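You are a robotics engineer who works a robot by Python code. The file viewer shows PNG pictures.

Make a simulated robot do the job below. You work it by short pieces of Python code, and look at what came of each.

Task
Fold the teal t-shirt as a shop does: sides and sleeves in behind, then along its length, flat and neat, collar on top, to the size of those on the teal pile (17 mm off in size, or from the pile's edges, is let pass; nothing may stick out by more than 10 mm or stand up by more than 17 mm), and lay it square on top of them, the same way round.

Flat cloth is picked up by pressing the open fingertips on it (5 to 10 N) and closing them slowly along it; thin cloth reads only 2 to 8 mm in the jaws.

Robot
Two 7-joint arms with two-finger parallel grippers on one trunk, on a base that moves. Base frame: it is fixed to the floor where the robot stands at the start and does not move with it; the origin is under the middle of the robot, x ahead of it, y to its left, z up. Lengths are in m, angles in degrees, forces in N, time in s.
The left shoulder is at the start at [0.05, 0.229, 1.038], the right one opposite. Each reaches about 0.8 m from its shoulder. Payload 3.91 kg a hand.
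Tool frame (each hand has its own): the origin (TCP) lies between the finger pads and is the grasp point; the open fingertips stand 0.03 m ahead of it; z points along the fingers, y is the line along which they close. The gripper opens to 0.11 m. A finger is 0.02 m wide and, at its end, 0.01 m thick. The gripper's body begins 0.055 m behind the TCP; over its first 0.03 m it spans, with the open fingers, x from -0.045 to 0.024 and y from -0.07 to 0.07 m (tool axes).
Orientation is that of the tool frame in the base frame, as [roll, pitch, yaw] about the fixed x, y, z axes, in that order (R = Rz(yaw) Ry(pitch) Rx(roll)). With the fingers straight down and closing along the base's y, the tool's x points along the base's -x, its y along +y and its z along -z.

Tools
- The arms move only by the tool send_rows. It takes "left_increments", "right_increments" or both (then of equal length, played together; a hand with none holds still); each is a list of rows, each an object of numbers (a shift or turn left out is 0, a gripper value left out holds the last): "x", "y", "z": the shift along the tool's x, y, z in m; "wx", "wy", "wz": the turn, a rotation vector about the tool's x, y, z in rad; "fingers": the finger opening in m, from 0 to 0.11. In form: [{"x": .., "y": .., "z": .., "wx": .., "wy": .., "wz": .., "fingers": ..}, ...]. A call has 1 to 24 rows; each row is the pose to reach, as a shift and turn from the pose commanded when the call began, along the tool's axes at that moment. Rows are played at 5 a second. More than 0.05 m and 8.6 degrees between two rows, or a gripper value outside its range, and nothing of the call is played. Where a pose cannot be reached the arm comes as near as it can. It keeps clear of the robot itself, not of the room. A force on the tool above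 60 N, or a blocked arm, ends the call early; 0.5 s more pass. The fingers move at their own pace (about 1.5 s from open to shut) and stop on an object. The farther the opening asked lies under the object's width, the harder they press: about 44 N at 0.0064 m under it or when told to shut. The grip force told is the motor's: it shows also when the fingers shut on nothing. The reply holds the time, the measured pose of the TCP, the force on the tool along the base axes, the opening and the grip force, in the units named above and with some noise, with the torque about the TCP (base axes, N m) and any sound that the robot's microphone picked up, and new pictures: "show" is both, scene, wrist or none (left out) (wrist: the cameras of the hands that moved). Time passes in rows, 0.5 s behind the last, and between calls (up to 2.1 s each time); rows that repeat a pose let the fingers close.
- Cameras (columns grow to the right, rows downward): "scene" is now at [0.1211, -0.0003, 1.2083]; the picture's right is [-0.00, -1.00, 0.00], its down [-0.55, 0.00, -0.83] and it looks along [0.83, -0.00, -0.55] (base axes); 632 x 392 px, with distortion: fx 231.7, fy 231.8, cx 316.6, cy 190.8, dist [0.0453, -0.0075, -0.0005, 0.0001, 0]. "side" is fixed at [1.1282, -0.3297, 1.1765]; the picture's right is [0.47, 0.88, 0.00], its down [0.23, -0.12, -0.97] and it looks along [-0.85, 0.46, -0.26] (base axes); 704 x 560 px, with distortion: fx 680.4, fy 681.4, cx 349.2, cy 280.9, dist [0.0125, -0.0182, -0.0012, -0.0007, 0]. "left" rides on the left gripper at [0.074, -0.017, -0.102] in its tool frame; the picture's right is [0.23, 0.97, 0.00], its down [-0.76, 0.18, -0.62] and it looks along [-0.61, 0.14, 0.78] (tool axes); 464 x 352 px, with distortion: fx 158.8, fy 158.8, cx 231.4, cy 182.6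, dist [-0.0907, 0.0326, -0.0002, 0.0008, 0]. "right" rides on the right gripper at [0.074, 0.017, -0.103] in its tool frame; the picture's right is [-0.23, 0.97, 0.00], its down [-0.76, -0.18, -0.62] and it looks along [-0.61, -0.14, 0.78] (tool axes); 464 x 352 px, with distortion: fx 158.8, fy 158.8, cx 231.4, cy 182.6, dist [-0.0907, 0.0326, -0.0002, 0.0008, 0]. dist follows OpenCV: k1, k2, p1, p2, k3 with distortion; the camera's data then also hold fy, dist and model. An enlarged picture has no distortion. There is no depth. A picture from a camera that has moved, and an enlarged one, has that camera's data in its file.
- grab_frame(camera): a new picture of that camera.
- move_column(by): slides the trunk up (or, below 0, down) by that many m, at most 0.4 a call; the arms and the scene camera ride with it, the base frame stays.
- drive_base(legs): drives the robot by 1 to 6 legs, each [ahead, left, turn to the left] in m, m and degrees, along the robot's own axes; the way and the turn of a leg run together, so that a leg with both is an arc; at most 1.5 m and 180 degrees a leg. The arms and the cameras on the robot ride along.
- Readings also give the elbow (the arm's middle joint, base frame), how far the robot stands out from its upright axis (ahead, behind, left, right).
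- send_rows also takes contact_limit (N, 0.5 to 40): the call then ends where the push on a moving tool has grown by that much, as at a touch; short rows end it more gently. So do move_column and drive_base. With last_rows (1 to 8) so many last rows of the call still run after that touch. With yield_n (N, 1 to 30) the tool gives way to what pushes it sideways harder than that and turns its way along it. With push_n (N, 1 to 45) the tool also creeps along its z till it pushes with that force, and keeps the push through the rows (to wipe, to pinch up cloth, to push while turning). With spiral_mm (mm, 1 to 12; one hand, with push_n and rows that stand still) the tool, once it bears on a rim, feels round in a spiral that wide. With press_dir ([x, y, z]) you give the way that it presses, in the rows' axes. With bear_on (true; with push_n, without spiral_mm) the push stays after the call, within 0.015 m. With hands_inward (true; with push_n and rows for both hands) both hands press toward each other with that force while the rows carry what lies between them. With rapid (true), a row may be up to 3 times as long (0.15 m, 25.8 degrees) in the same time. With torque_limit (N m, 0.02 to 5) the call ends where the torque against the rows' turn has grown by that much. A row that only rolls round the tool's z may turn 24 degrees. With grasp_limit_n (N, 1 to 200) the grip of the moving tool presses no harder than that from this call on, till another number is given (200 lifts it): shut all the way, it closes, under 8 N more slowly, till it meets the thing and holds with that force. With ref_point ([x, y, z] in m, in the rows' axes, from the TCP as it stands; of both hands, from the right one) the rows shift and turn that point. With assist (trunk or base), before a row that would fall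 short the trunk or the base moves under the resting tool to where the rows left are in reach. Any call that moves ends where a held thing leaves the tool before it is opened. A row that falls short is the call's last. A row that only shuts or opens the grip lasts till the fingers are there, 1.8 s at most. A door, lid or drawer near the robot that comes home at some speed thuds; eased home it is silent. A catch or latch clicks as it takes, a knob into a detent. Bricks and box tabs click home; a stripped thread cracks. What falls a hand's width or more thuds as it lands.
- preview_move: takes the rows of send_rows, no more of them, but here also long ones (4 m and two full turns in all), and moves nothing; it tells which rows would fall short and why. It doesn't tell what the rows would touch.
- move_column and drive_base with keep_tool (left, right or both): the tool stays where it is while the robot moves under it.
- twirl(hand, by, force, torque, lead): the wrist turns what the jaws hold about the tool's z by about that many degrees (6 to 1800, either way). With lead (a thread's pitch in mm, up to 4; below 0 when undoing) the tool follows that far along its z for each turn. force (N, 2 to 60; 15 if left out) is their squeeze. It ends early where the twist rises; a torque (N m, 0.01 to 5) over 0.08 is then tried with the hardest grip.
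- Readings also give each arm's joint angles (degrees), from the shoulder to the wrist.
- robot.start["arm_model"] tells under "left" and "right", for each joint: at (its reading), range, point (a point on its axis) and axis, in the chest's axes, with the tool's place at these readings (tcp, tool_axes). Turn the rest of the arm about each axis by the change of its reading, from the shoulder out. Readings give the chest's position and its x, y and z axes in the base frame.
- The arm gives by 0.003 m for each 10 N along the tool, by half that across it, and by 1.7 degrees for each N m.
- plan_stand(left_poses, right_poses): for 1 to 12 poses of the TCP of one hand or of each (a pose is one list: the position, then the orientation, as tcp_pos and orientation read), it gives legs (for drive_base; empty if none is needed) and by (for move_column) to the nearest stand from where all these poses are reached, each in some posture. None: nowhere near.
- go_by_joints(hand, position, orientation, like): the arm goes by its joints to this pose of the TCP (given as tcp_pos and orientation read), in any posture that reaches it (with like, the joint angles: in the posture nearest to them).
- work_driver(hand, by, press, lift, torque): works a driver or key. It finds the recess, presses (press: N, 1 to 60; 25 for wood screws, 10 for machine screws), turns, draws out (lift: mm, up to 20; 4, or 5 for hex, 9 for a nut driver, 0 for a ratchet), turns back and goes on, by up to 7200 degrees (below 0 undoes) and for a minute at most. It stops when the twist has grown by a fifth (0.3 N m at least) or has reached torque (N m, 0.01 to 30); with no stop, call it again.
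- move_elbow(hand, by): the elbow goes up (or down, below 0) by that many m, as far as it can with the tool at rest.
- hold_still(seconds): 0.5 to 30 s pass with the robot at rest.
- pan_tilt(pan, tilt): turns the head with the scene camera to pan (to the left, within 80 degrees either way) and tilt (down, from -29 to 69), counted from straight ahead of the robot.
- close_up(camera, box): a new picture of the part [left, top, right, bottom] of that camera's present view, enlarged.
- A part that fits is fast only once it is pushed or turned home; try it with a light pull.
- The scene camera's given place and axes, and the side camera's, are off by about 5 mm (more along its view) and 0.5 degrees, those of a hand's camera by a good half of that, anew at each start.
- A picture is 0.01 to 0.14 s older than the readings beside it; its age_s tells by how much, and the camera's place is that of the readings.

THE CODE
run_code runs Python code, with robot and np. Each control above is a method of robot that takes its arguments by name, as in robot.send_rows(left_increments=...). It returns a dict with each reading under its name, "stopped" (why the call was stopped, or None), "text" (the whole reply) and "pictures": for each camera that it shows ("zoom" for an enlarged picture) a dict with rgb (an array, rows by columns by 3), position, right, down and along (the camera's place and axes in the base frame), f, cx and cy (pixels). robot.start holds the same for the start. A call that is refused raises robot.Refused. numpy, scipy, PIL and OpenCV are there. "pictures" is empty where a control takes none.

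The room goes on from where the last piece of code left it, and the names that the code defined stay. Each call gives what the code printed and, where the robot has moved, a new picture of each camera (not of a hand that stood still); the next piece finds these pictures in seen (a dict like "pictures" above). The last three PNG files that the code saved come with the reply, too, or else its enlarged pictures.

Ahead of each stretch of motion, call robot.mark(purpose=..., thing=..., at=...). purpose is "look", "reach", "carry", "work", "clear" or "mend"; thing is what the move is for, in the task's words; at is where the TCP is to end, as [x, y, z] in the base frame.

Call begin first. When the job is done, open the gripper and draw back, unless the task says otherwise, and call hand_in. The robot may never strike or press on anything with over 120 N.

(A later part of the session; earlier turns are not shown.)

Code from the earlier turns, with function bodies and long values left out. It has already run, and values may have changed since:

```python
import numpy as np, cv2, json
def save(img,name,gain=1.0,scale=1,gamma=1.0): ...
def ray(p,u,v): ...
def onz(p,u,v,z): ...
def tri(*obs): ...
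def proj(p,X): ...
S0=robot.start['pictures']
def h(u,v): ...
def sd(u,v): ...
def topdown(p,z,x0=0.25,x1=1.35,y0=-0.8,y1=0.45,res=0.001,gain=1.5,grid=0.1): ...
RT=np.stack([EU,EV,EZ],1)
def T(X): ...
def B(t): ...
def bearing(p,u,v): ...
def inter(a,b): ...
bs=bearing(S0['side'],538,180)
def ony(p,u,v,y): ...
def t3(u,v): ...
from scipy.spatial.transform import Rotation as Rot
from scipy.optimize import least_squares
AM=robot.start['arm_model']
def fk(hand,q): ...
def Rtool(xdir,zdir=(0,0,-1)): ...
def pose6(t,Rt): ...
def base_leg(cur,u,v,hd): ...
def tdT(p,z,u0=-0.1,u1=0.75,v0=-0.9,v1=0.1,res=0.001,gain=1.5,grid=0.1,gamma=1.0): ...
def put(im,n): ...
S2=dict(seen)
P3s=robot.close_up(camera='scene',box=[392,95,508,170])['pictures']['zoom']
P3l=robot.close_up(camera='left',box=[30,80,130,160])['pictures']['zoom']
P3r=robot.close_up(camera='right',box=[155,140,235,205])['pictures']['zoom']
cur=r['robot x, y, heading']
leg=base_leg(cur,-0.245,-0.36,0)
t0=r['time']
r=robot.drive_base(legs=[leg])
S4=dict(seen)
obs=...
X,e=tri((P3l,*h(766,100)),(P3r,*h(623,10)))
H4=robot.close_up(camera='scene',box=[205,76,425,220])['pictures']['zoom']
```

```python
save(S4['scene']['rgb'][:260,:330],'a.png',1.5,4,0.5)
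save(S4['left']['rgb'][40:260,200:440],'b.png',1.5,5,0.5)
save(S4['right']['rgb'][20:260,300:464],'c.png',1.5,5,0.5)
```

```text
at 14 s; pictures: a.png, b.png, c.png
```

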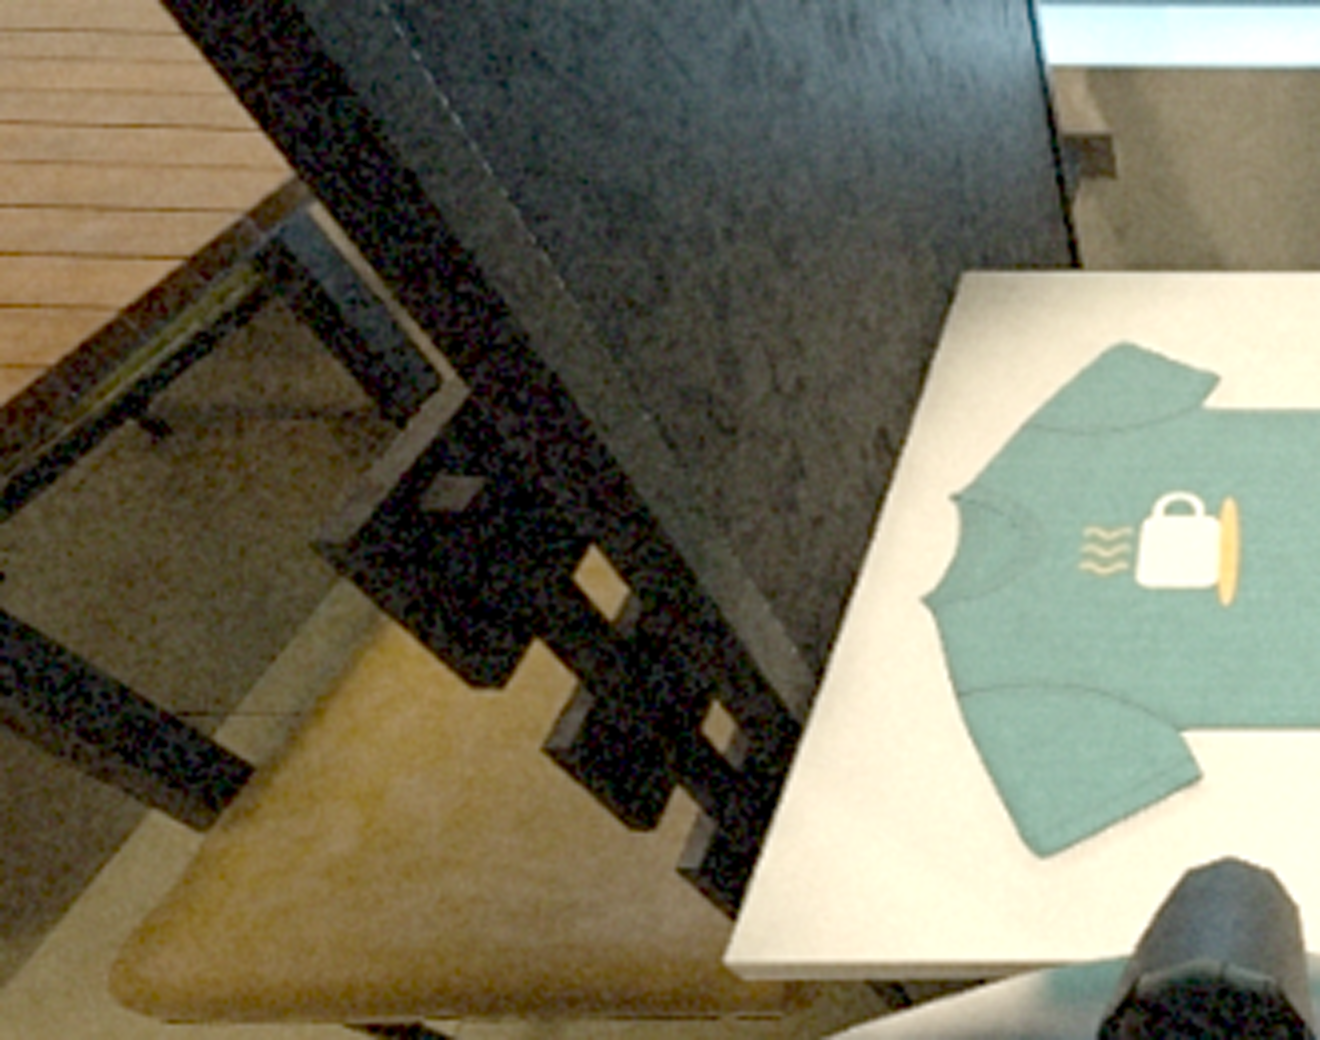

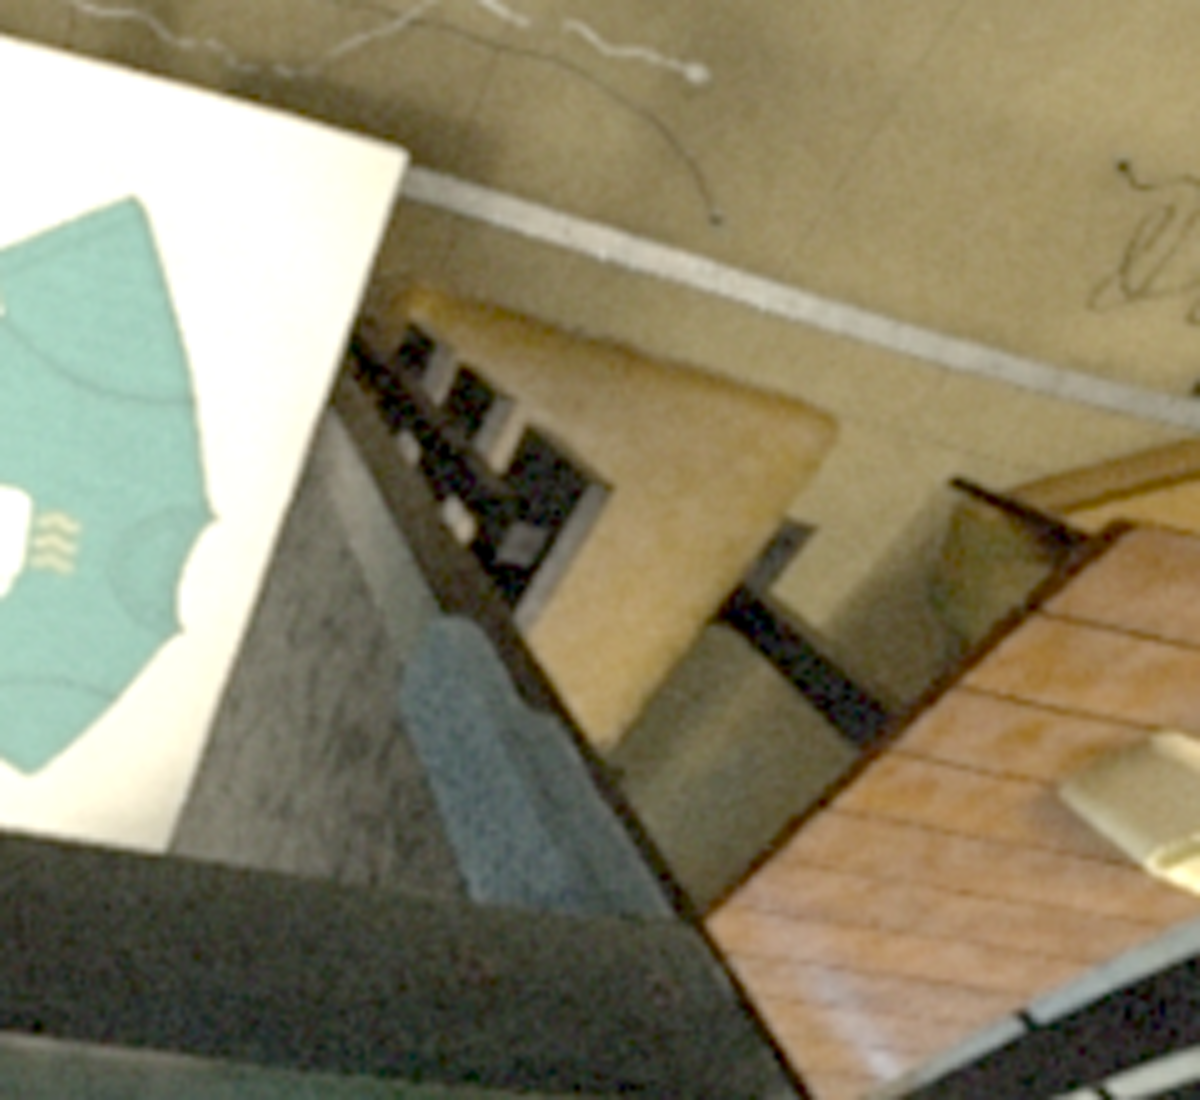

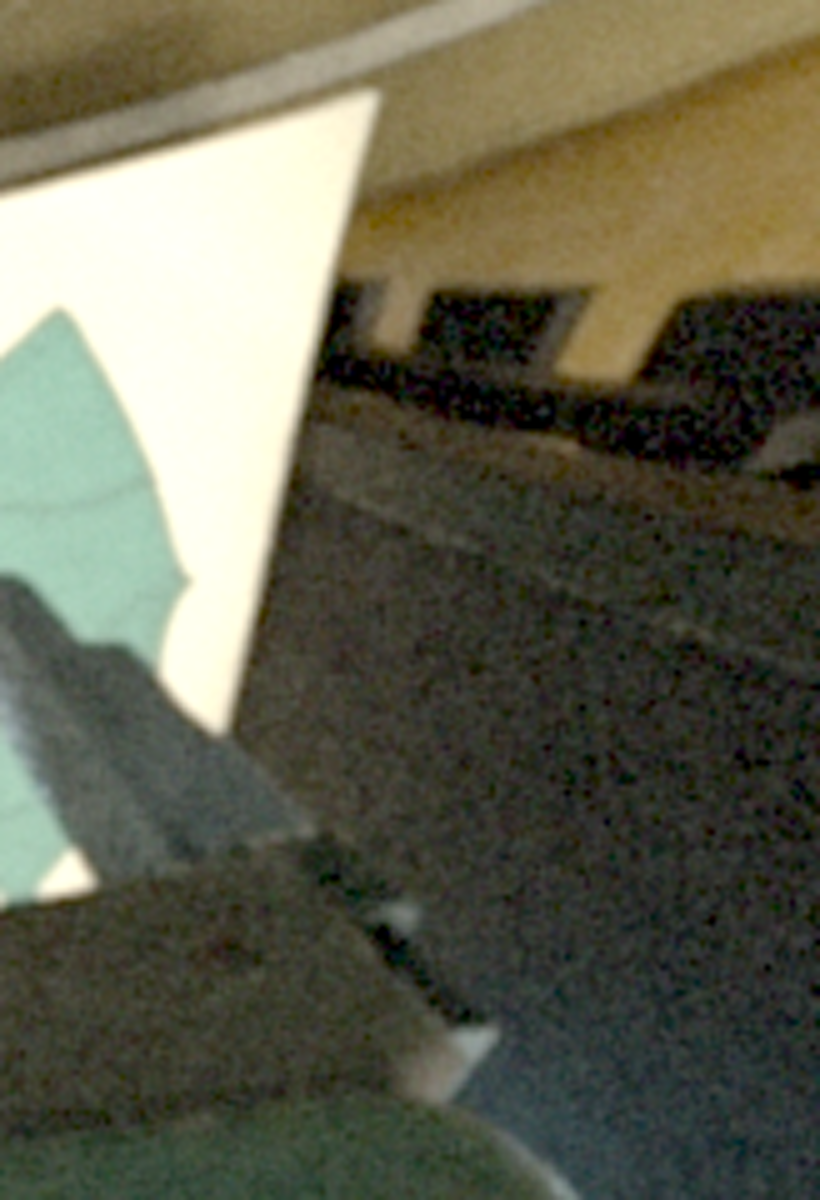

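```python
bS=bearing(S4['scene'],560/4,385/4);bL=bearing(S4['left'],200+440/5,40+610/5);bR=bearing(S4['right'],300+600/5,20+497/5)
b0=bearing(S0['scene'],*h(345,250))
print('inner front corner',inter(bS,bL),inter(bL,bR),inter(bS,b0),inter(bS,bs))
bS=bearing(S4['scene'],310/4,180/4);bL=bearing(S4['left'],200+610/5,40+750/5);print('outer',inter(bS,bL))
# far end
print('far',inter(bearing(S4['scene'],1060/4,150/4),bearing(S2['scene'],207,35)))
def ik_family(hand,p,R,n=72):
    """all solutions over swivel, chest frame; numeric"""
    m=AM[hand];lo=np.array(m['range'])[:,0];hi=np.array(m['range'])[:,1]
    out=[];rng=np.random.default_rng(0)
    for i in range(n):
        q0=lo+(hi-lo)*rng.uniform(0.05,0.95,7)
        def f(q):
            a,b,_=fk(hand,q);return np.r_[(a-p)*10,Rot.from_matrix(b@R.T).as_rotvec()]
        s=least_squares(f,q0,bounds=(lo,hi),max_nfev=60,x_scale=60)
        if s.cost<1e-6: out.append(s.x)
    return out
def chest(r):
    return np.array(r['chest position']),np.array(r['chest axes']).T
def tochest(t,Rt,cp,cR): return cR.T@(B(t)-cp),cR.T@RT@Rt
cp,cR=chest(r)
import time;t=time.time()
p,R=tochest([0.23,-0.09,0.883],Rtool([0,-1,0]),cp,cR)
for q in sorted(ik_family('left',p,R,40),key=lambda q:q[0]):
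    pts=fk('left',q)[2];print(q.round(0),T(cp+cR@pts[3]).round(3))
print(time.time()-t)
```

```text
inner front corner [0.17560662 0.02108656] [ 0.14526664 -0.01152652] [0.16005264 0.00827048] [0.1587893  0.00722953]
outer [0.14781725 0.03259388]
far [ 1.14046677 -0.02309916]
[  40.  -17.   16.   80.  154.  115. -103.] [-0.044 -0.144  0.962]
[  41.  -21.   21.   80.  -32. -113.   73.] [-0.044 -0.161  0.97 ]
[  42.  -22.   22.   80.  147.  113. -107.] [-0.044 -0.164  0.973]
[  42.   13.  -22.   80.   27. -115.  111.] [-0.034  0.003  0.963]
[  42.  -23.   23.   80.  -35. -112.   72.] [-0.043 -0.169  0.975]
[  42.  -23.   23.   80.  145.  112. -109.] [-0.043 -0.17   0.976]
[ 59.  31. -60.  80.  62. -97. 130.] [-0.01   0.089  1.046]
[  62.   33.  -66.   80. -114.   94.  -49.] [-0.007  0.095  1.06 ]
[ 67.  34. -74.  80.  71. -90. 133.] [-0.002  0.102  1.081]
[  68.   34.  -74.   80. -109.   90.  -47.] [-0.002  0.102  1.081]
[ 70.  35. -78.  80.  74. -88. 134.] [0.    0.104 1.09 ]
[  74.   35.  -84.   80. -103.   85.  -45.] [0.004 0.106 1.106]
[ 74.  35. -84.  80.  78. -84. 135.] [0.004 0.106 1.107]
[ 75.  35. -85.  80.  78. -84. 135.] [0.005 0.106 1.11 ]
[ 78.  35. -90.  80. -99.  81. -45.] [0.008 0.106 1.122]
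[ 79.  35. -92.  80.  82. -80. 135.] [0.008 0.106 1.126]
[ 83.  35. -99.  80. -93.  77. -44.] [0.012 0.105 1.143]
[  91.   33. -111.   80.   95.  -70.  136.] [0.019 0.098 1.176]
[  92.   33. -114.   80.  -84.   68.  -44.] [0.02  0.096 1.182]
[ 104.   26. -134.   80.  112.  -57.  132.] [0.029 0.067 1.232]
2.772578239440918
at 14 s; pictures: none, as the robot has not moved
```

```python
def elbow_circle(S,Wr,n=72):
    d=np.linalg.norm(Wr-S);a,b=0.3107,0.3007
    if d>0.611: return None
    ax=(Wr-S)/d;l=(a*a-b*b+d*d)/(2*d);rad=np.sqrt(max(a*a-l*l,0))
    e1=np.array([0,0,-1.])-ax*(-ax[2]);e1/=np.linalg.norm(e1);e2=np.cross(ax,e1)
    return [S+ax*l+rad*(np.cos(t)*e1+np.sin(t)*e2) for t in np.linspace(0,2*np.pi,n,endpoint=False)]
def dpart(P):
    P=np.atleast_2d(P);du=np.maximum(0.148-P[:,0],0);dv=np.maximum(np.maximum(0.007-P[:,1],P[:,1]-0.06),0);return np.hypot(du,dv).min()
def seg(a,b,n=20): return a+(b-a)*np.linspace(0,1,n)[:,None]
for vr in (-0.288,-0.34,-0.37):
  for tilt in (0,10,20):
    res=[]
    for u,z in ((0.05,0.88),(0.15,0.9),(0.23,0.88),(0.28,0.9),(0.33,0.88)):
        S=np.array([-0.25,vr+0.229,1.178]);Wr=np.array([u,-0.09-0.19*np.sin(np.radians(tilt)),z+0.19*np.cos(np.radians(tilt))])
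        C=elbow_circle(S,Wr);res.append(min(dpart(seg(e,Wr)) for e in C) if C else -1)
    print(vr,tilt,np.round(res,3))
```

```text
-0.288 0 [0.122 0.054 0.018 0.012 0.034]
-0.288 10 [0.123 0.066 0.034 0.029 0.058]
-0.288 20 [0.118 0.073 0.049 0.048 0.086]
-0.34 0 [0.131 0.064 0.031 0.027 0.052]
-0.34 10 [0.137 0.078 0.048 0.045 0.072]
-0.34 20 [0.135 0.088 0.063 0.062 0.096]
-0.37 0 [0.135 0.07  0.039 0.037 0.065]
-0.37 10 [0.145 0.086 0.057 0.055 0.084]
-0.37 20 [0.146 0.097 0.072 0.072 0.105]
at 14 s; pictures: none, as the robot has not moved
```

```python
from scipy.spatial.transform import Slerp
ST={'r':r}
def upd(r): ST['r']=r;return r
def curpose(hand):
    r=ST['r'];return T(r[hand+'_tcp_pos']),RT.T@Rot.from_euler('xyz',r[hand+'_orientation'],degrees=True).as_matrix()
def brief(r=None):
    r=r or ST['r']
    print('t',r['time'],'stopped',r['stopped'],'base',T(list(r['robot x, y, heading'][:2])+[0])[:2].round(3),round(r['robot x, y, heading'][2]-12.6,1),'chest z',r['chest position'][2],'out',r['stands out'])
    for hd in ('left','right'):
        R=RT.T@Rot.from_euler('xyz',r[hd+'_orientation'],degrees=True).as_matrix()
        print(' ',hd,T(r[hd+'_tcp_pos']).round(4),'z',R[:,2].round(2),'x',R[:,0].round(2),'F',(np.array(r[hd+'_contact_force'])@RT).round(1),'gap',r[hd+'_finger_gap'],r[hd+'_finger_force'],'elb',T(r[hd+'_elbow']).round(3),r[hd+'_joint angles'])
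    for ln in r['text'].split('\n'):
        if not any(ln.startswith(k) for k in ('time','left_','right_','trunk','robot x','stands','chest','head','stops so')): print('  >',ln)
def rows_from(hand,seq,base=None):
    p0,R0=base or curpose(hand);out=[]
    for p,R,f in seq:
        d=R0.T@(np.array(p)-p0);w=Rot.from_matrix(R0.T@R).as_rotvec()
        row=dict(x=float(d[0]),y=float(d[1]),z=float(d[2]),wx=float(w[0]),wy=float(w[1]),wz=float(w[2]))
        if f is not None: row['fingers']=float(f)
        out.append(row)
    return out
def ease(n,k=0.5):
    s=np.arange(1,n+1)/n;return (1-k)*s+k*(0.5-0.5*np.cos(np.pi*s))
def line(a,b,n,f=None,k=0.5):
    sl=Slerp([0,1],Rot.from_matrix([a[1],b[1]]))
    return [(np.array(a[0])+(np.array(b[0])-np.array(a[0]))*s,sl(min(s,1)).as_matrix(),f) for s in ease(n,k)]
def spline(wps,n,f=None,k=0.5,ts=None):
    from scipy.interpolate import PchipInterpolator
    P=np.array([w[0] for w in wps],float)
    if ts is None:
        ts=np.r_[0,np.cumsum(np.linalg.norm(np.diff(P,axis=0),axis=1)+1e-6)]
    ts=np.array(ts,float)/ts[-1]
    ip=PchipInterpolator(ts,P);sl=Slerp(ts,Rot.from_matrix([w[1] for w in wps]))
    return [(ip(min(s,1)),sl(min(s,1)).as_matrix(),f) for s in ease(n,k)]
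def check(hand,seq):
    p,R=curpose(hand);md=ma=0
    for q,S,f in seq:
        md=max(md,np.linalg.norm(q-p));ma=max(ma,np.degrees(Rot.from_matrix(R.T@S).magnitude()));p,R=np.array(q),S
    return round(md,4),round(ma,1)
def kw(L,Rr):
    d={}
    if L: d['left_increments']=rows_from('left',L)
    if Rr: d['right_increments']=rows_from('right',Rr)
    return d
def prev(L=None,Rr=None):
    print([check(hd,s) for hd,s in (('left',L),('right',Rr)) if s],robot.preview_move(**kw(L,Rr))['text'])
def go(L=None,Rr=None,**k):
    r=upd(robot.send_rows(**kw(L,Rr),**k));brief(r);return r
def mark(p,th,t): robot.mark(purpose=p,thing=th,at=list(map(float,B(t))))
def zdir(fw=0,lf=0):
    z=np.array([np.tan(np.radians(fw)),np.tan(np.radians(lf)),-1]);return z/np.linalg.norm(z)
RL1=Rtool([0,-1,0],zdir(0,15));RR1=Rtool([0,1,0],zdir(0,0))
mark('reach','teal t-shirt, near fold line',[0.2295,-0.09,0.883])
leg=base_leg(r['robot x, y, heading'],-0.305,-0.35,0);leg[2]=0.0;print(leg)
r=upd(robot.drive_base(legs=[leg]));brief()
L=line(curpose('left'),([0.17,-0.115,1.02],RL1),16,0.04);Rr=line(curpose('right'),([0.17,-0.48,1.02],RR1),16,0.04)
prev(L,Rr)
```

```text
[-0.005734046127166187, -0.06219413452512984, 0.0]
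t 15.8 stopped None base [-0.304 -0.35 ] 0.0 chest z 1.1776 out [0.44, 0.3, 0.42, 0.44]
  left [ 0.0824 -0.1973  1.3336] z [ 0.01 -0.01 -1.  ] x [-1.    0.   -0.01] F [0.3 0.1 0.5] gap 0.11 0.1 elb [-0.129 -0.     1.435] [155.8, 25.6, -122.1, 81.0, -34.9, 103.5, -135.0]
  right [ 0.0274 -0.4661  1.2952] z [-0.    0.01 -1.  ] x [-1.  0.  0.] F [-0.1  0.  -0.1] gap 0.11 0.1 elb [-0.127 -0.717  1.423] [153.6, 30.4, -111.7, 97.4, -35.6, 98.5, -119.3]
[(np.float64(0.0269), np.float64(7.3)), (np.float64(0.0248), np.float64(7.2))] every row is in reach
at 16 s; pictures: scene, right, left, side
```

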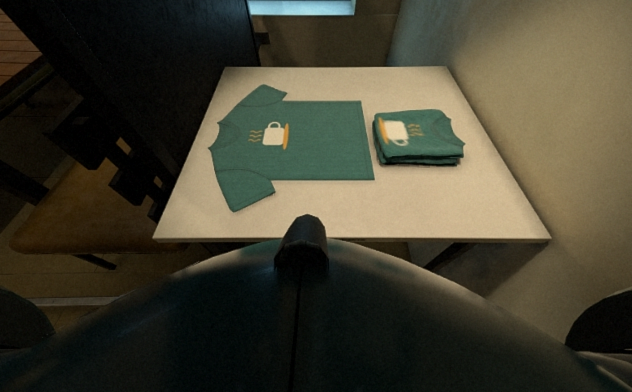

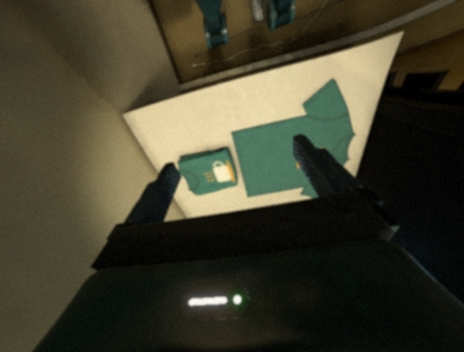

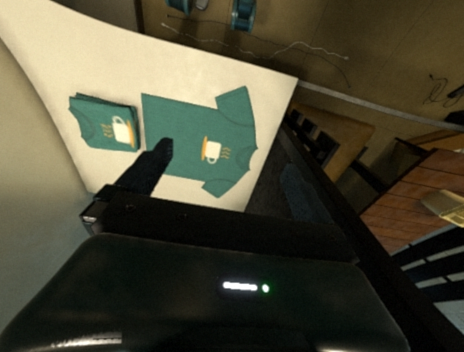

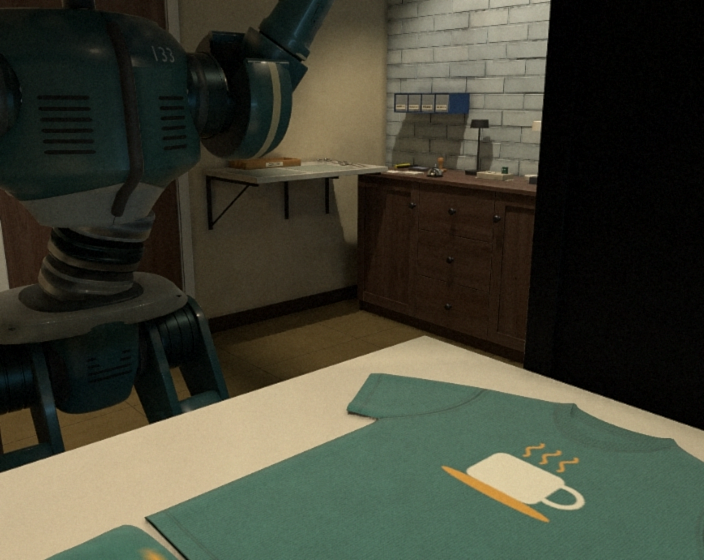

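```python
S5=dict(seen)
P5s=robot.close_up(camera='scene',box=[362,98,478,173])['pictures']['zoom']
P5r=robot.close_up(camera='right',box=[170,137,250,202])['pictures']['zoom']
P5l=robot.close_up(camera='left',box=[58,82,152,160])['pictures']['zoom']
go(L,Rr)
save(P5r['rgb'],'a.png',1.3,2)
```

```text
t 19.4 stopped None base [-0.304 -0.35 ] 0.0 chest z 1.1779 out [0.53, 0.3, 0.47, 0.42]
  left [ 0.1698 -0.1149  1.0194] z [-0.    0.26 -0.97] x [-0.   -0.97 -0.26] F [0.3 0.1 0. ] gap 0.0403 0.1 elb [-0.022  0.046  1.297] [119.4, 35.2, -126.0, 98.1, -77.1, 82.4, -36.4]
  right [ 0.1704 -0.4795  1.0199] z [-0.01 -0.   -1.  ] x [ 0.  1. -0.] F [-0.2 -0.2  0. ] gap 0.0395 0.1 elb [-0.005 -0.698  1.315] [121.1, 26.0, -127.1, 95.5, -62.2, 68.0, -35.4]
  > left joints allow a turn about the tool's z of: [130.0, -210.0]
  > right joints allow a turn about the tool's z of: [220.0, -140.0]
at 19 s; pictures: scene, right, left, side, a.png
```

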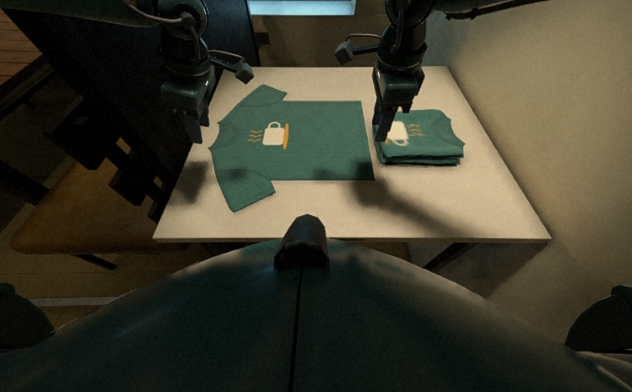

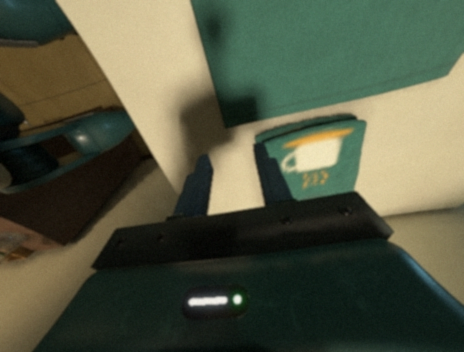

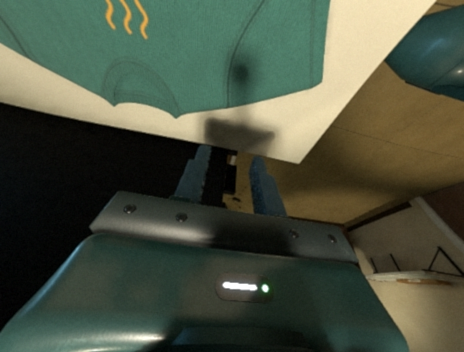

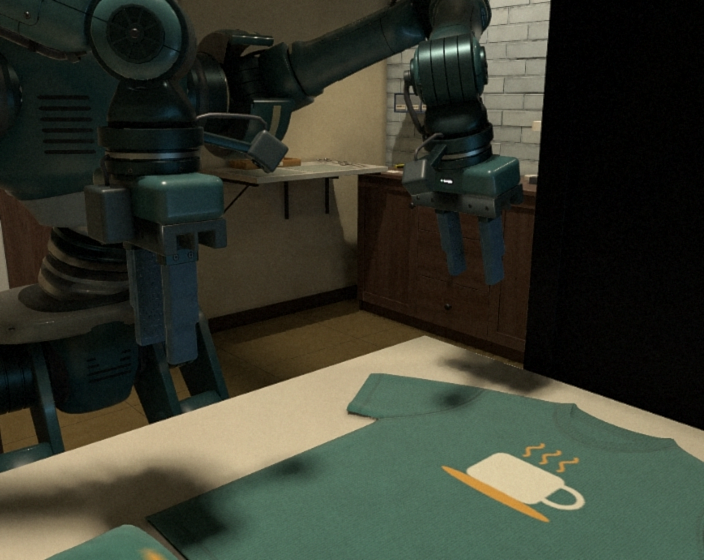

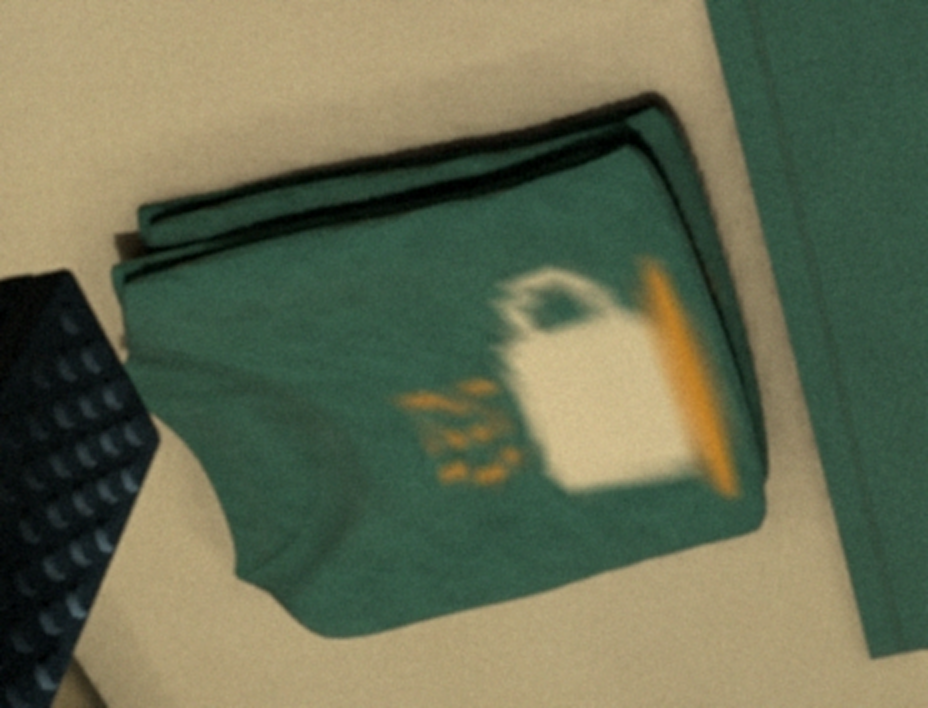

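```python
S6=dict(seen)
a=tdT(robot.close_up(camera='left',box=[40,0,360,170])['pictures']['zoom'],0.853,0.04,0.44,-0.2,0.0,0.0005,1.6,0.05)
b=tdT(robot.close_up(camera='right',box=[170,0,464,220])['pictures']['zoom'],0.853,0.1,0.5,-0.55,-0.35,0.0005,1.6,0.05)
put(np.hstack([a[:800,:400],b[:800,:400]]),'a.png')
P6r=robot.close_up(camera='right',box=[245,105,375,205])['pictures']['zoom'];save(P6r['rgb'],'b.png',1.5,2)
```

```text
at 19 s; pictures: a.png, b.png
```

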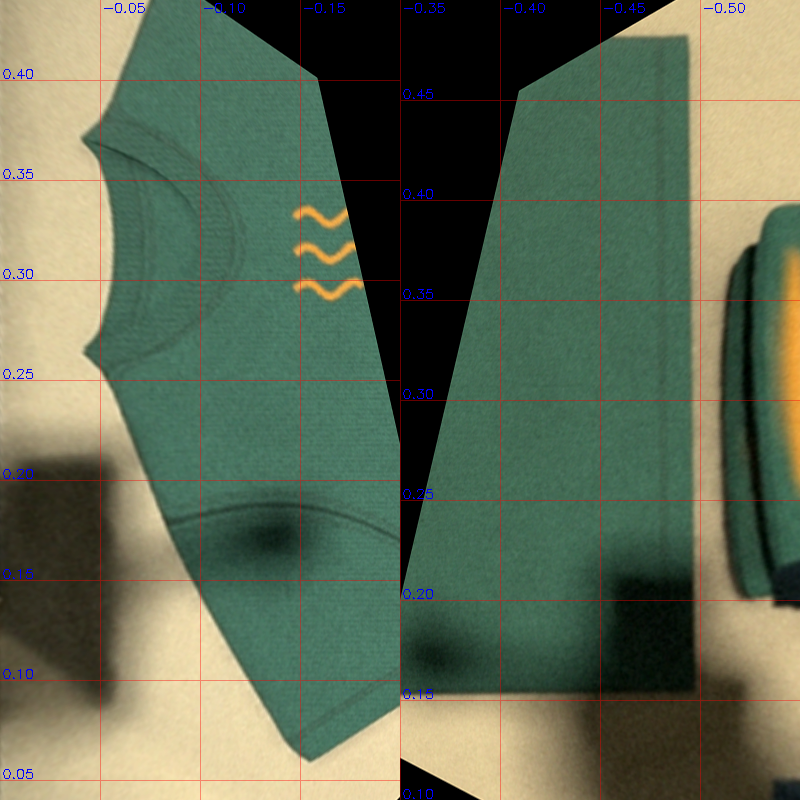

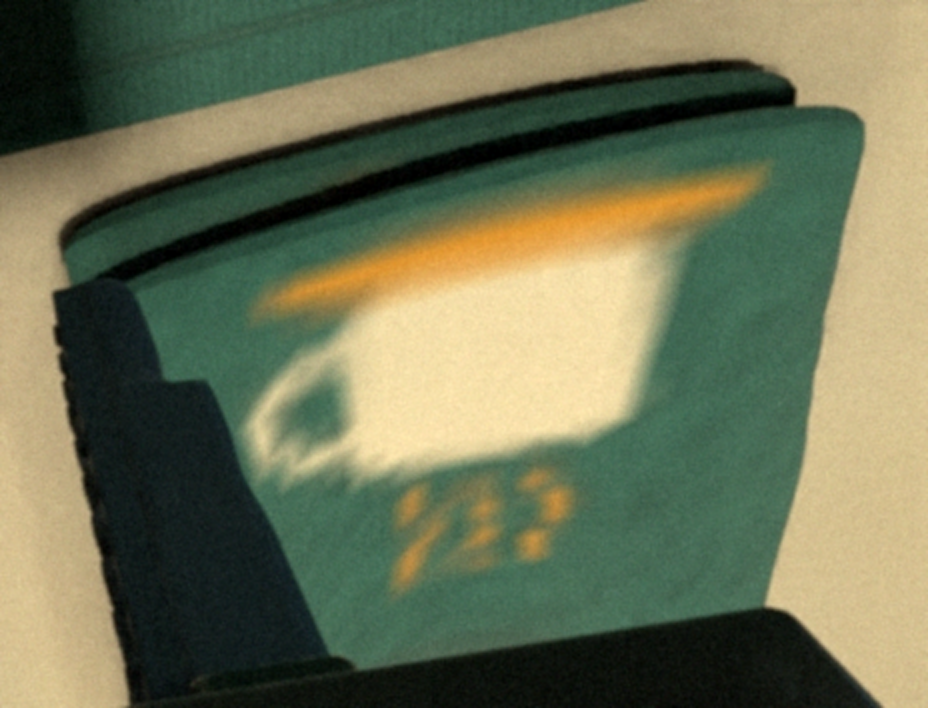

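```python
U1=0.225
mark('reach','teal t-shirt, near fold line',[U1,-0.09,0.884])
L=spline([curpose('left'),([U1-0.008,-0.093,0.94],RL1),([U1,-0.09,0.893],RL1)],8,0.04,k=0.8)
Rr=spline([curpose('right'),([U1-0.008,-0.481,0.94],RR1),([U1,-0.481,0.892],RR1)],8,0.04,k=0.8)
go(L,Rr)
r=upd(robot.send_rows(left_increments=[{}]*6,right_increments=[{}]*6,push_n=7));brief()
```

```text
t 21.4 stopped None base [-0.304 -0.35 ] 0.0 chest z 1.1772 out [0.59, 0.3, 0.45, 0.39]
  left [ 0.2257 -0.0902  0.8933] z [ 0.    0.26 -0.97] x [-0.   -0.97 -0.26] F [0.4 0.1 0.5] gap 0.0403 0.0 elb [0.015 0.028 1.213] [99.9, 31.2, -125.6, 80.2, -86.4, 72.4, -43.0]
  right [ 0.2251 -0.4807  0.8923] z [ 0.01  0.   -1.  ] x [-0.  1.  0.] F [ 0.1 -0.1  0.2] gap 0.0395 0.0 elb [ 0.036 -0.67   1.223] [101.1, 20.4, -126.9, 78.0, -70.9, 60.5, -41.0]
  > left joints allow a turn about the tool's z of: [120.0, -210.0]
  > right joints allow a turn about the tool's z of: [220.0, -130.0]
t 23.0 stopped None base [-0.304 -0.35 ] 0.0 chest z 1.1776 out [0.59, 0.3, 0.45, 0.39]
  left [ 0.2249 -0.0886  0.8855] z [ 0.01  0.25 -0.97] x [-0.   -0.97 -0.25] F [-0.1 -1.   6.7] gap 0.0403 0.0 elb [0.016 0.028 1.208] [98.9, 31.2, -125.7, 79.7, -87.0, 71.5, -43.1]
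  right [ 0.2249 -0.4811  0.879 ] z [ 0.01  0.   -1.  ] x [-0.  1.  0.] F [-1.  -0.4  7.6] gap 0.0395 0.7 elb [ 0.039 -0.667  1.214] [99.4, 19.9, -127.2, 77.0, -71.6, 59.4, -41.1]
  > left joints allow a turn about the tool's z of: [120.0, -210.0]
  > right joints allow a turn about the tool's z of: [220.0, -130.0]
at 23 s; pictures: scene, right, left, side
```

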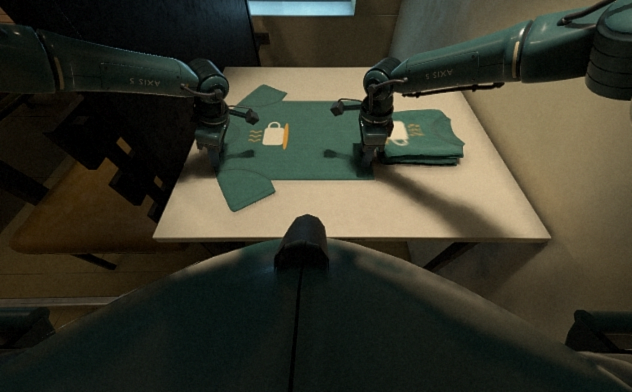

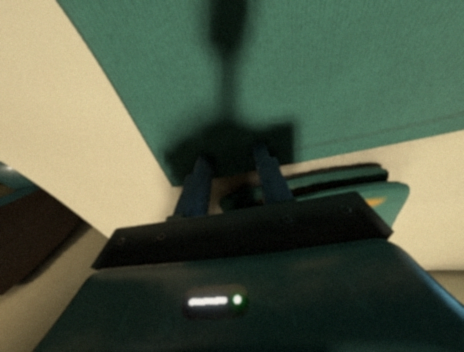

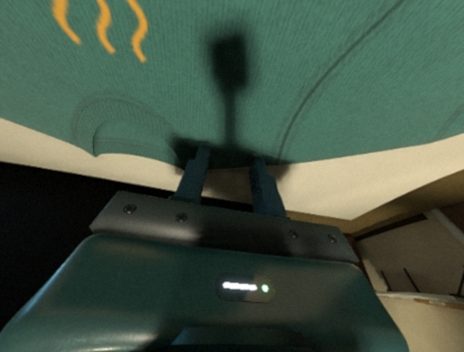

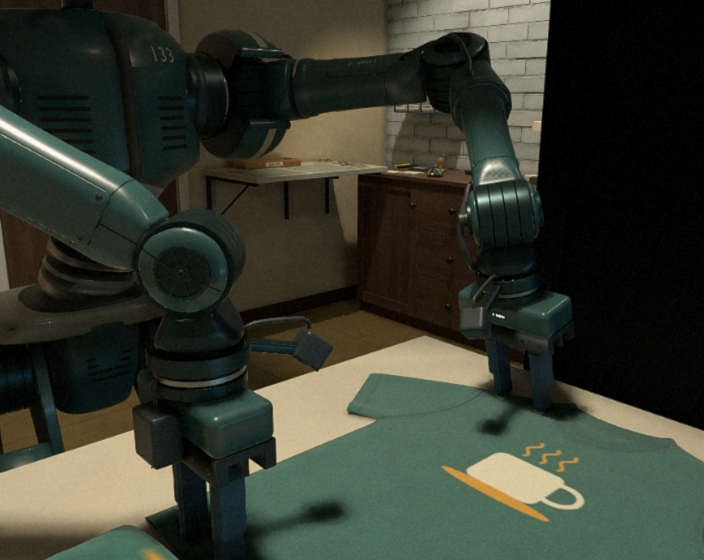

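```python
cl=[{'fingers':float(f)} for f in (0.036,0.032,0.028,0.024,0.020,0.016,0.012,0.006,0.0,0.0,0.0)]
r=upd(robot.send_rows(left_increments=cl,right_increments=cl,push_n=7));brief()
def cu(cam,box): return robot.close_up(camera=cam,box=box)['pictures']['zoom']
save(cu('left',[150,90,310,210])['rgb'],'a.png',2.0,2,0.7);save(cu('right',[150,90,310,210])['rgb'],'b.png',2.0,2,0.7)
save(cu('side',[400,330,640,500])['rgb'],'c.png',1.8,1,0.8)
```

```text
t 33.6 stopped None base [-0.304 -0.35 ] 0.0 chest z 1.1775 out [0.59, 0.3, 0.45, 0.39]
  left [ 0.2255 -0.0882  0.8855] z [ 0.    0.26 -0.97] x [ 0.   -0.97 -0.26] F [-0.3 -0.6  7.4] gap 0.0034 43.9 elb [0.016 0.028 1.207] [98.7, 31.1, -125.5, 79.3, -86.8, 71.8, -43.2]
  right [ 0.2257 -0.4802  0.8791] z [ 0.01  0.01 -1.  ] x [-0.    1.    0.01] F [-1.  -0.3  6.7] gap 0.0057 5.5 elb [ 0.039 -0.667  1.214] [99.3, 19.8, -127.1, 76.8, -71.6, 59.4, -41.0]
  > left joints allow a turn about the tool's z of: [120.0, -210.0]
  > right joints allow a turn about the tool's z of: [220.0, -130.0]
at 34 s; pictures: scene, right, left, side, a.png, b.png, c.png
```

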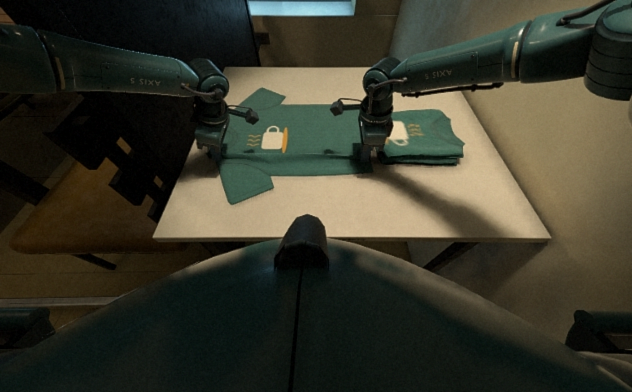

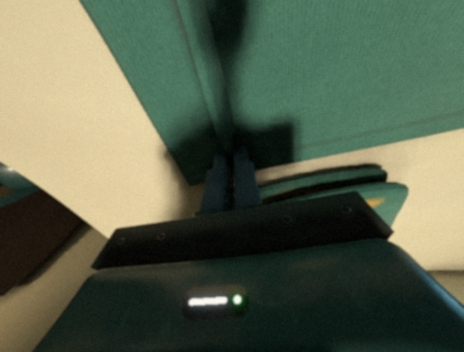

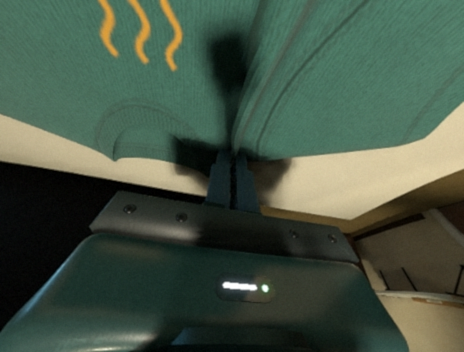

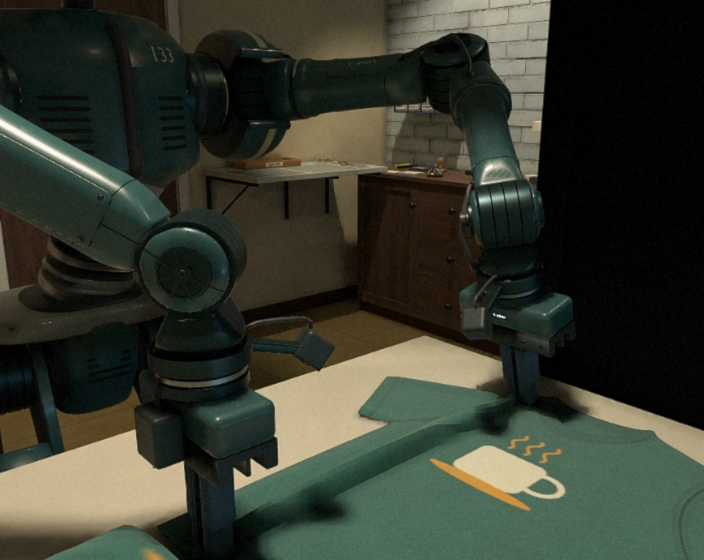

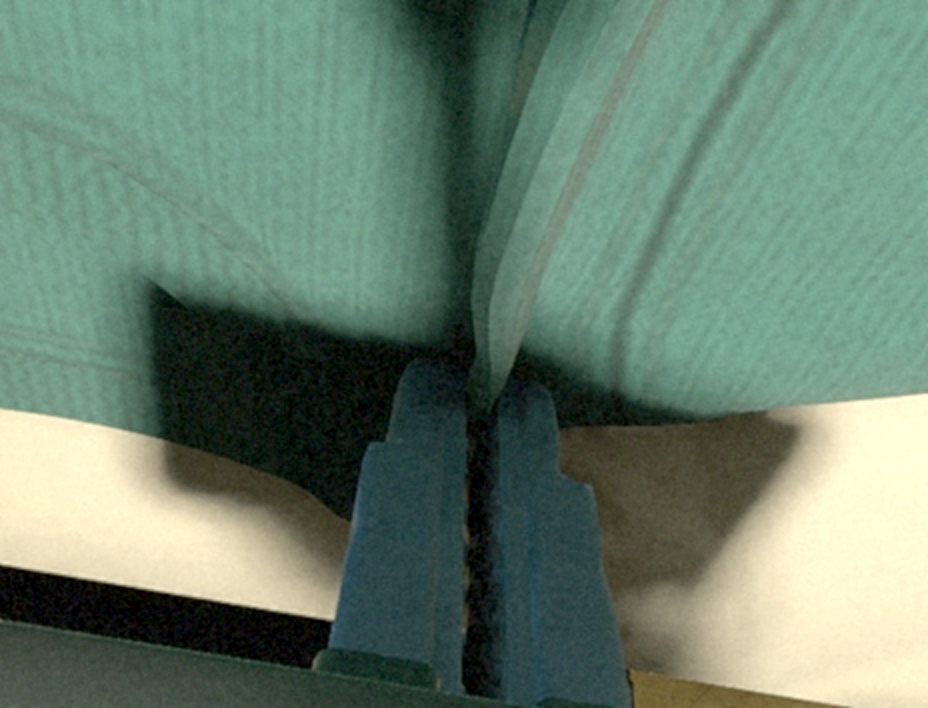

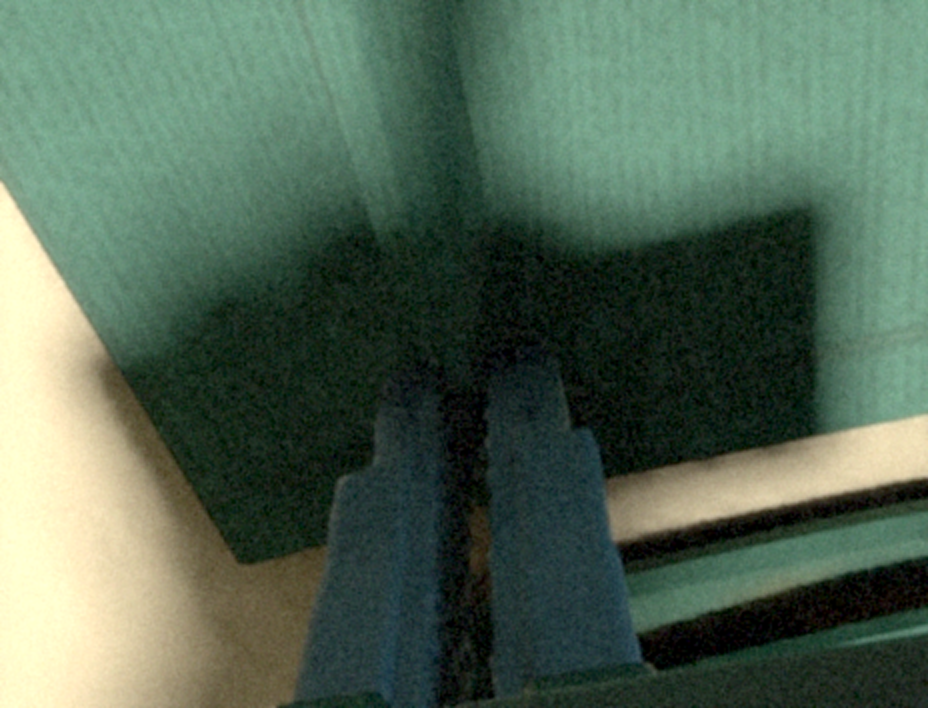

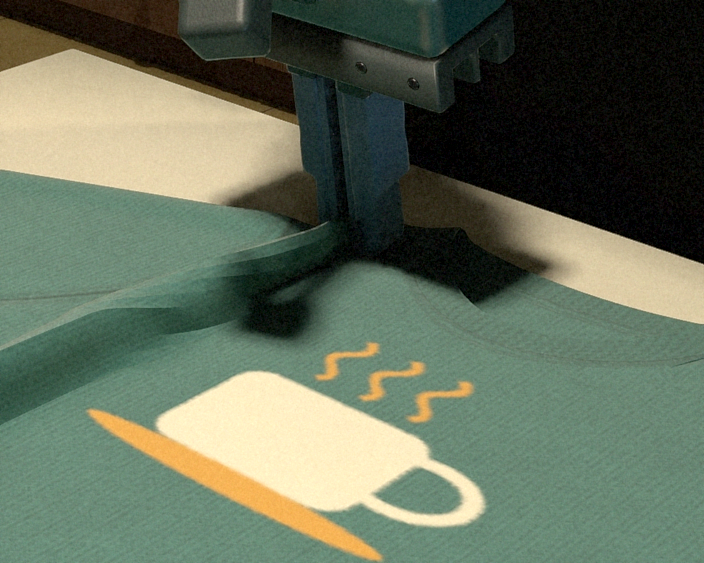

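```python
H=cu('scene',[190,76,400,220]);put(tdT(H,0.853,0.0,0.65,-0.55,0.03,0.0006,1.8,0.05),'a.png')
pl,_=curpose('left');pr,_=curpose('right')
def two(path,n,dl=0,dr=0,f=0.0,k=0.6,ts=None):
    L=spline([curpose('left')]+[([u,pl[1]+dl,pl[2]+hh],RL1) for u,hh in path],n,f,k,ts)
    Rr=spline([curpose('right')]+[([u,pr[1]+dr,pr[2]+hh],RR1) for u,hh in path],n,f,k,ts)
    return L,Rr
L,Rr=two([(0.222,0.04),(0.20,0.13)],7,0.001,-0.001);prev(L,Rr)
L2,Rr2=two([(0.222,0.04),(0.20,0.13),(0.12,0.30),(0.0,0.385)],22);prev(L2,Rr2)
```

```text
[(np.float64(0.0252), np.float64(0.1)), (np.float64(0.0252), np.float64(0.3))] every row is in reach
[(np.float64(0.0296), np.float64(0.1)), (np.float64(0.0296), np.float64(0.2))] every row is in reach
at 34 s; pictures: scene, side, a.png
```

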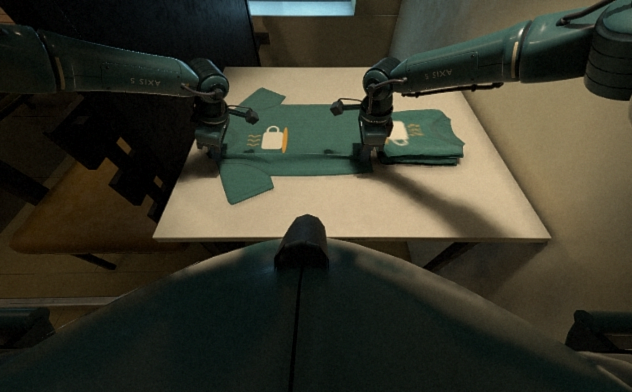

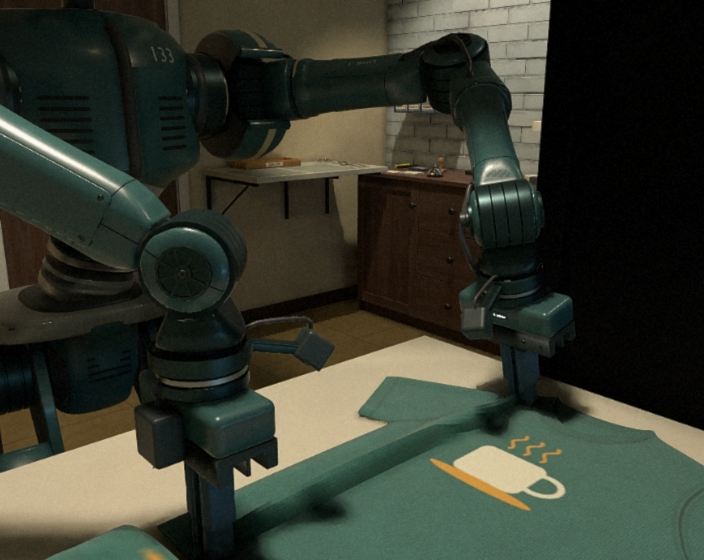

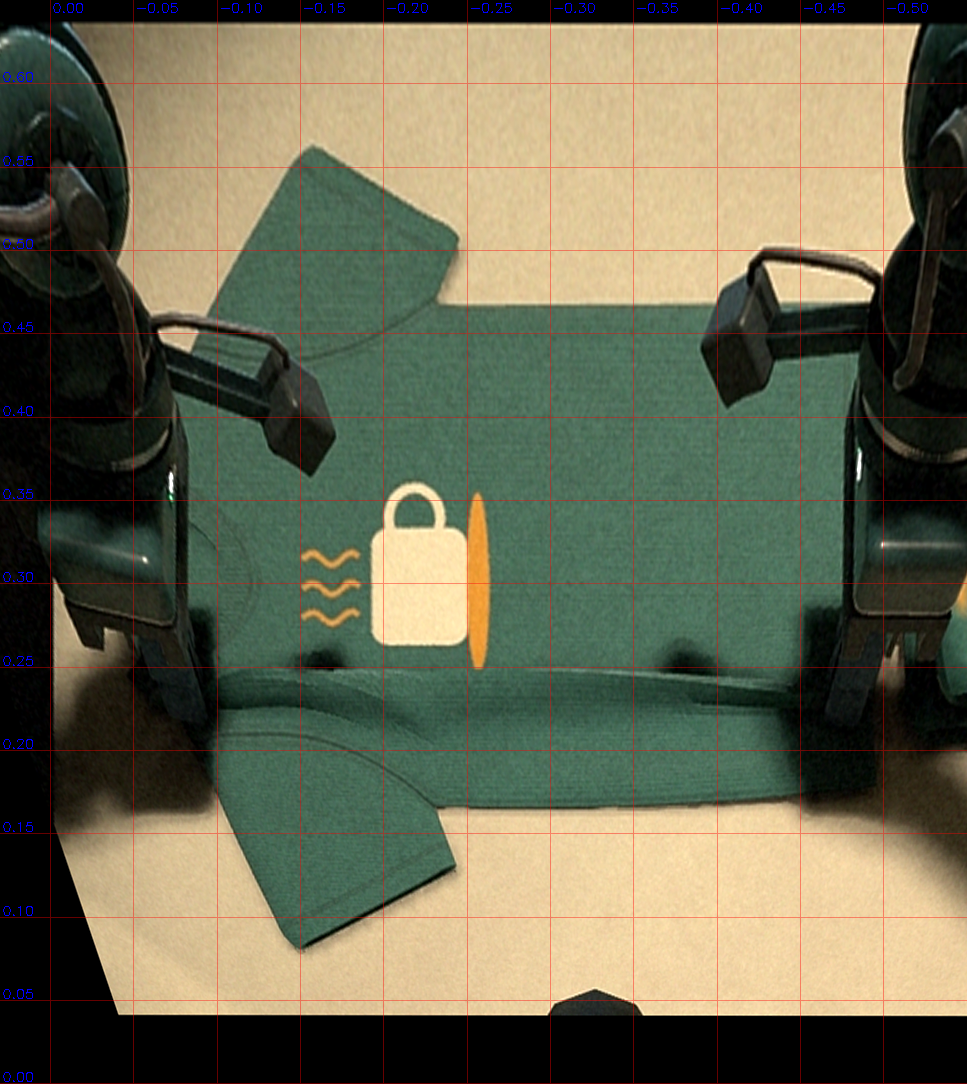

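```python
mark('work','teal t-shirt: lift at the fold line and turn it face down',[0.0,-0.088,1.27])
L,Rr=two([(0.222,0.05),(0.19,0.19)],10,0.001,-0.001)
go(L,Rr)
save(cu('left',[100,40,360,240])['rgb'],'a.png',1.6,1,0.7);save(cu('right',[100,40,360,240])['rgb'],'b.png',1.6,1,0.7)
save(cu('scene',[170,40,420,240])['rgb'],'c.png',1.8,2,0.8)
```

```text
t 36.1 stopped None base [-0.304 -0.35 ] 0.0 chest z 1.1772 out [0.55, 0.3, 0.48, 0.42]
  left [ 0.1898 -0.0868  1.0719] z [-0.    0.26 -0.97] x [ 0.   -0.97 -0.26] F [-0.1 -0.6 -0.1] gap 0.0034 44.3 elb [-0.033  0.061  1.296] [120.3, 38.7, -119.5, 91.7, -77.2, 91.3, -44.2]
  right [ 0.1902 -0.4805  1.0654] z [-0.  0. -1.] x [0. 1. 0.] F [-0.1  0.8 -0.5] gap 0.0034 44.2 elb [-0.006 -0.701  1.312] [120.2, 26.8, -119.5, 88.8, -62.3, 77.5, -38.1]
  > left joints allow a turn about the tool's z of: [120.0, -220.0]
  > right joints allow a turn about the tool's z of: [220.0, -140.0]
at 36 s; pictures: scene, right, left, side, a.png, b.png, c.png
```

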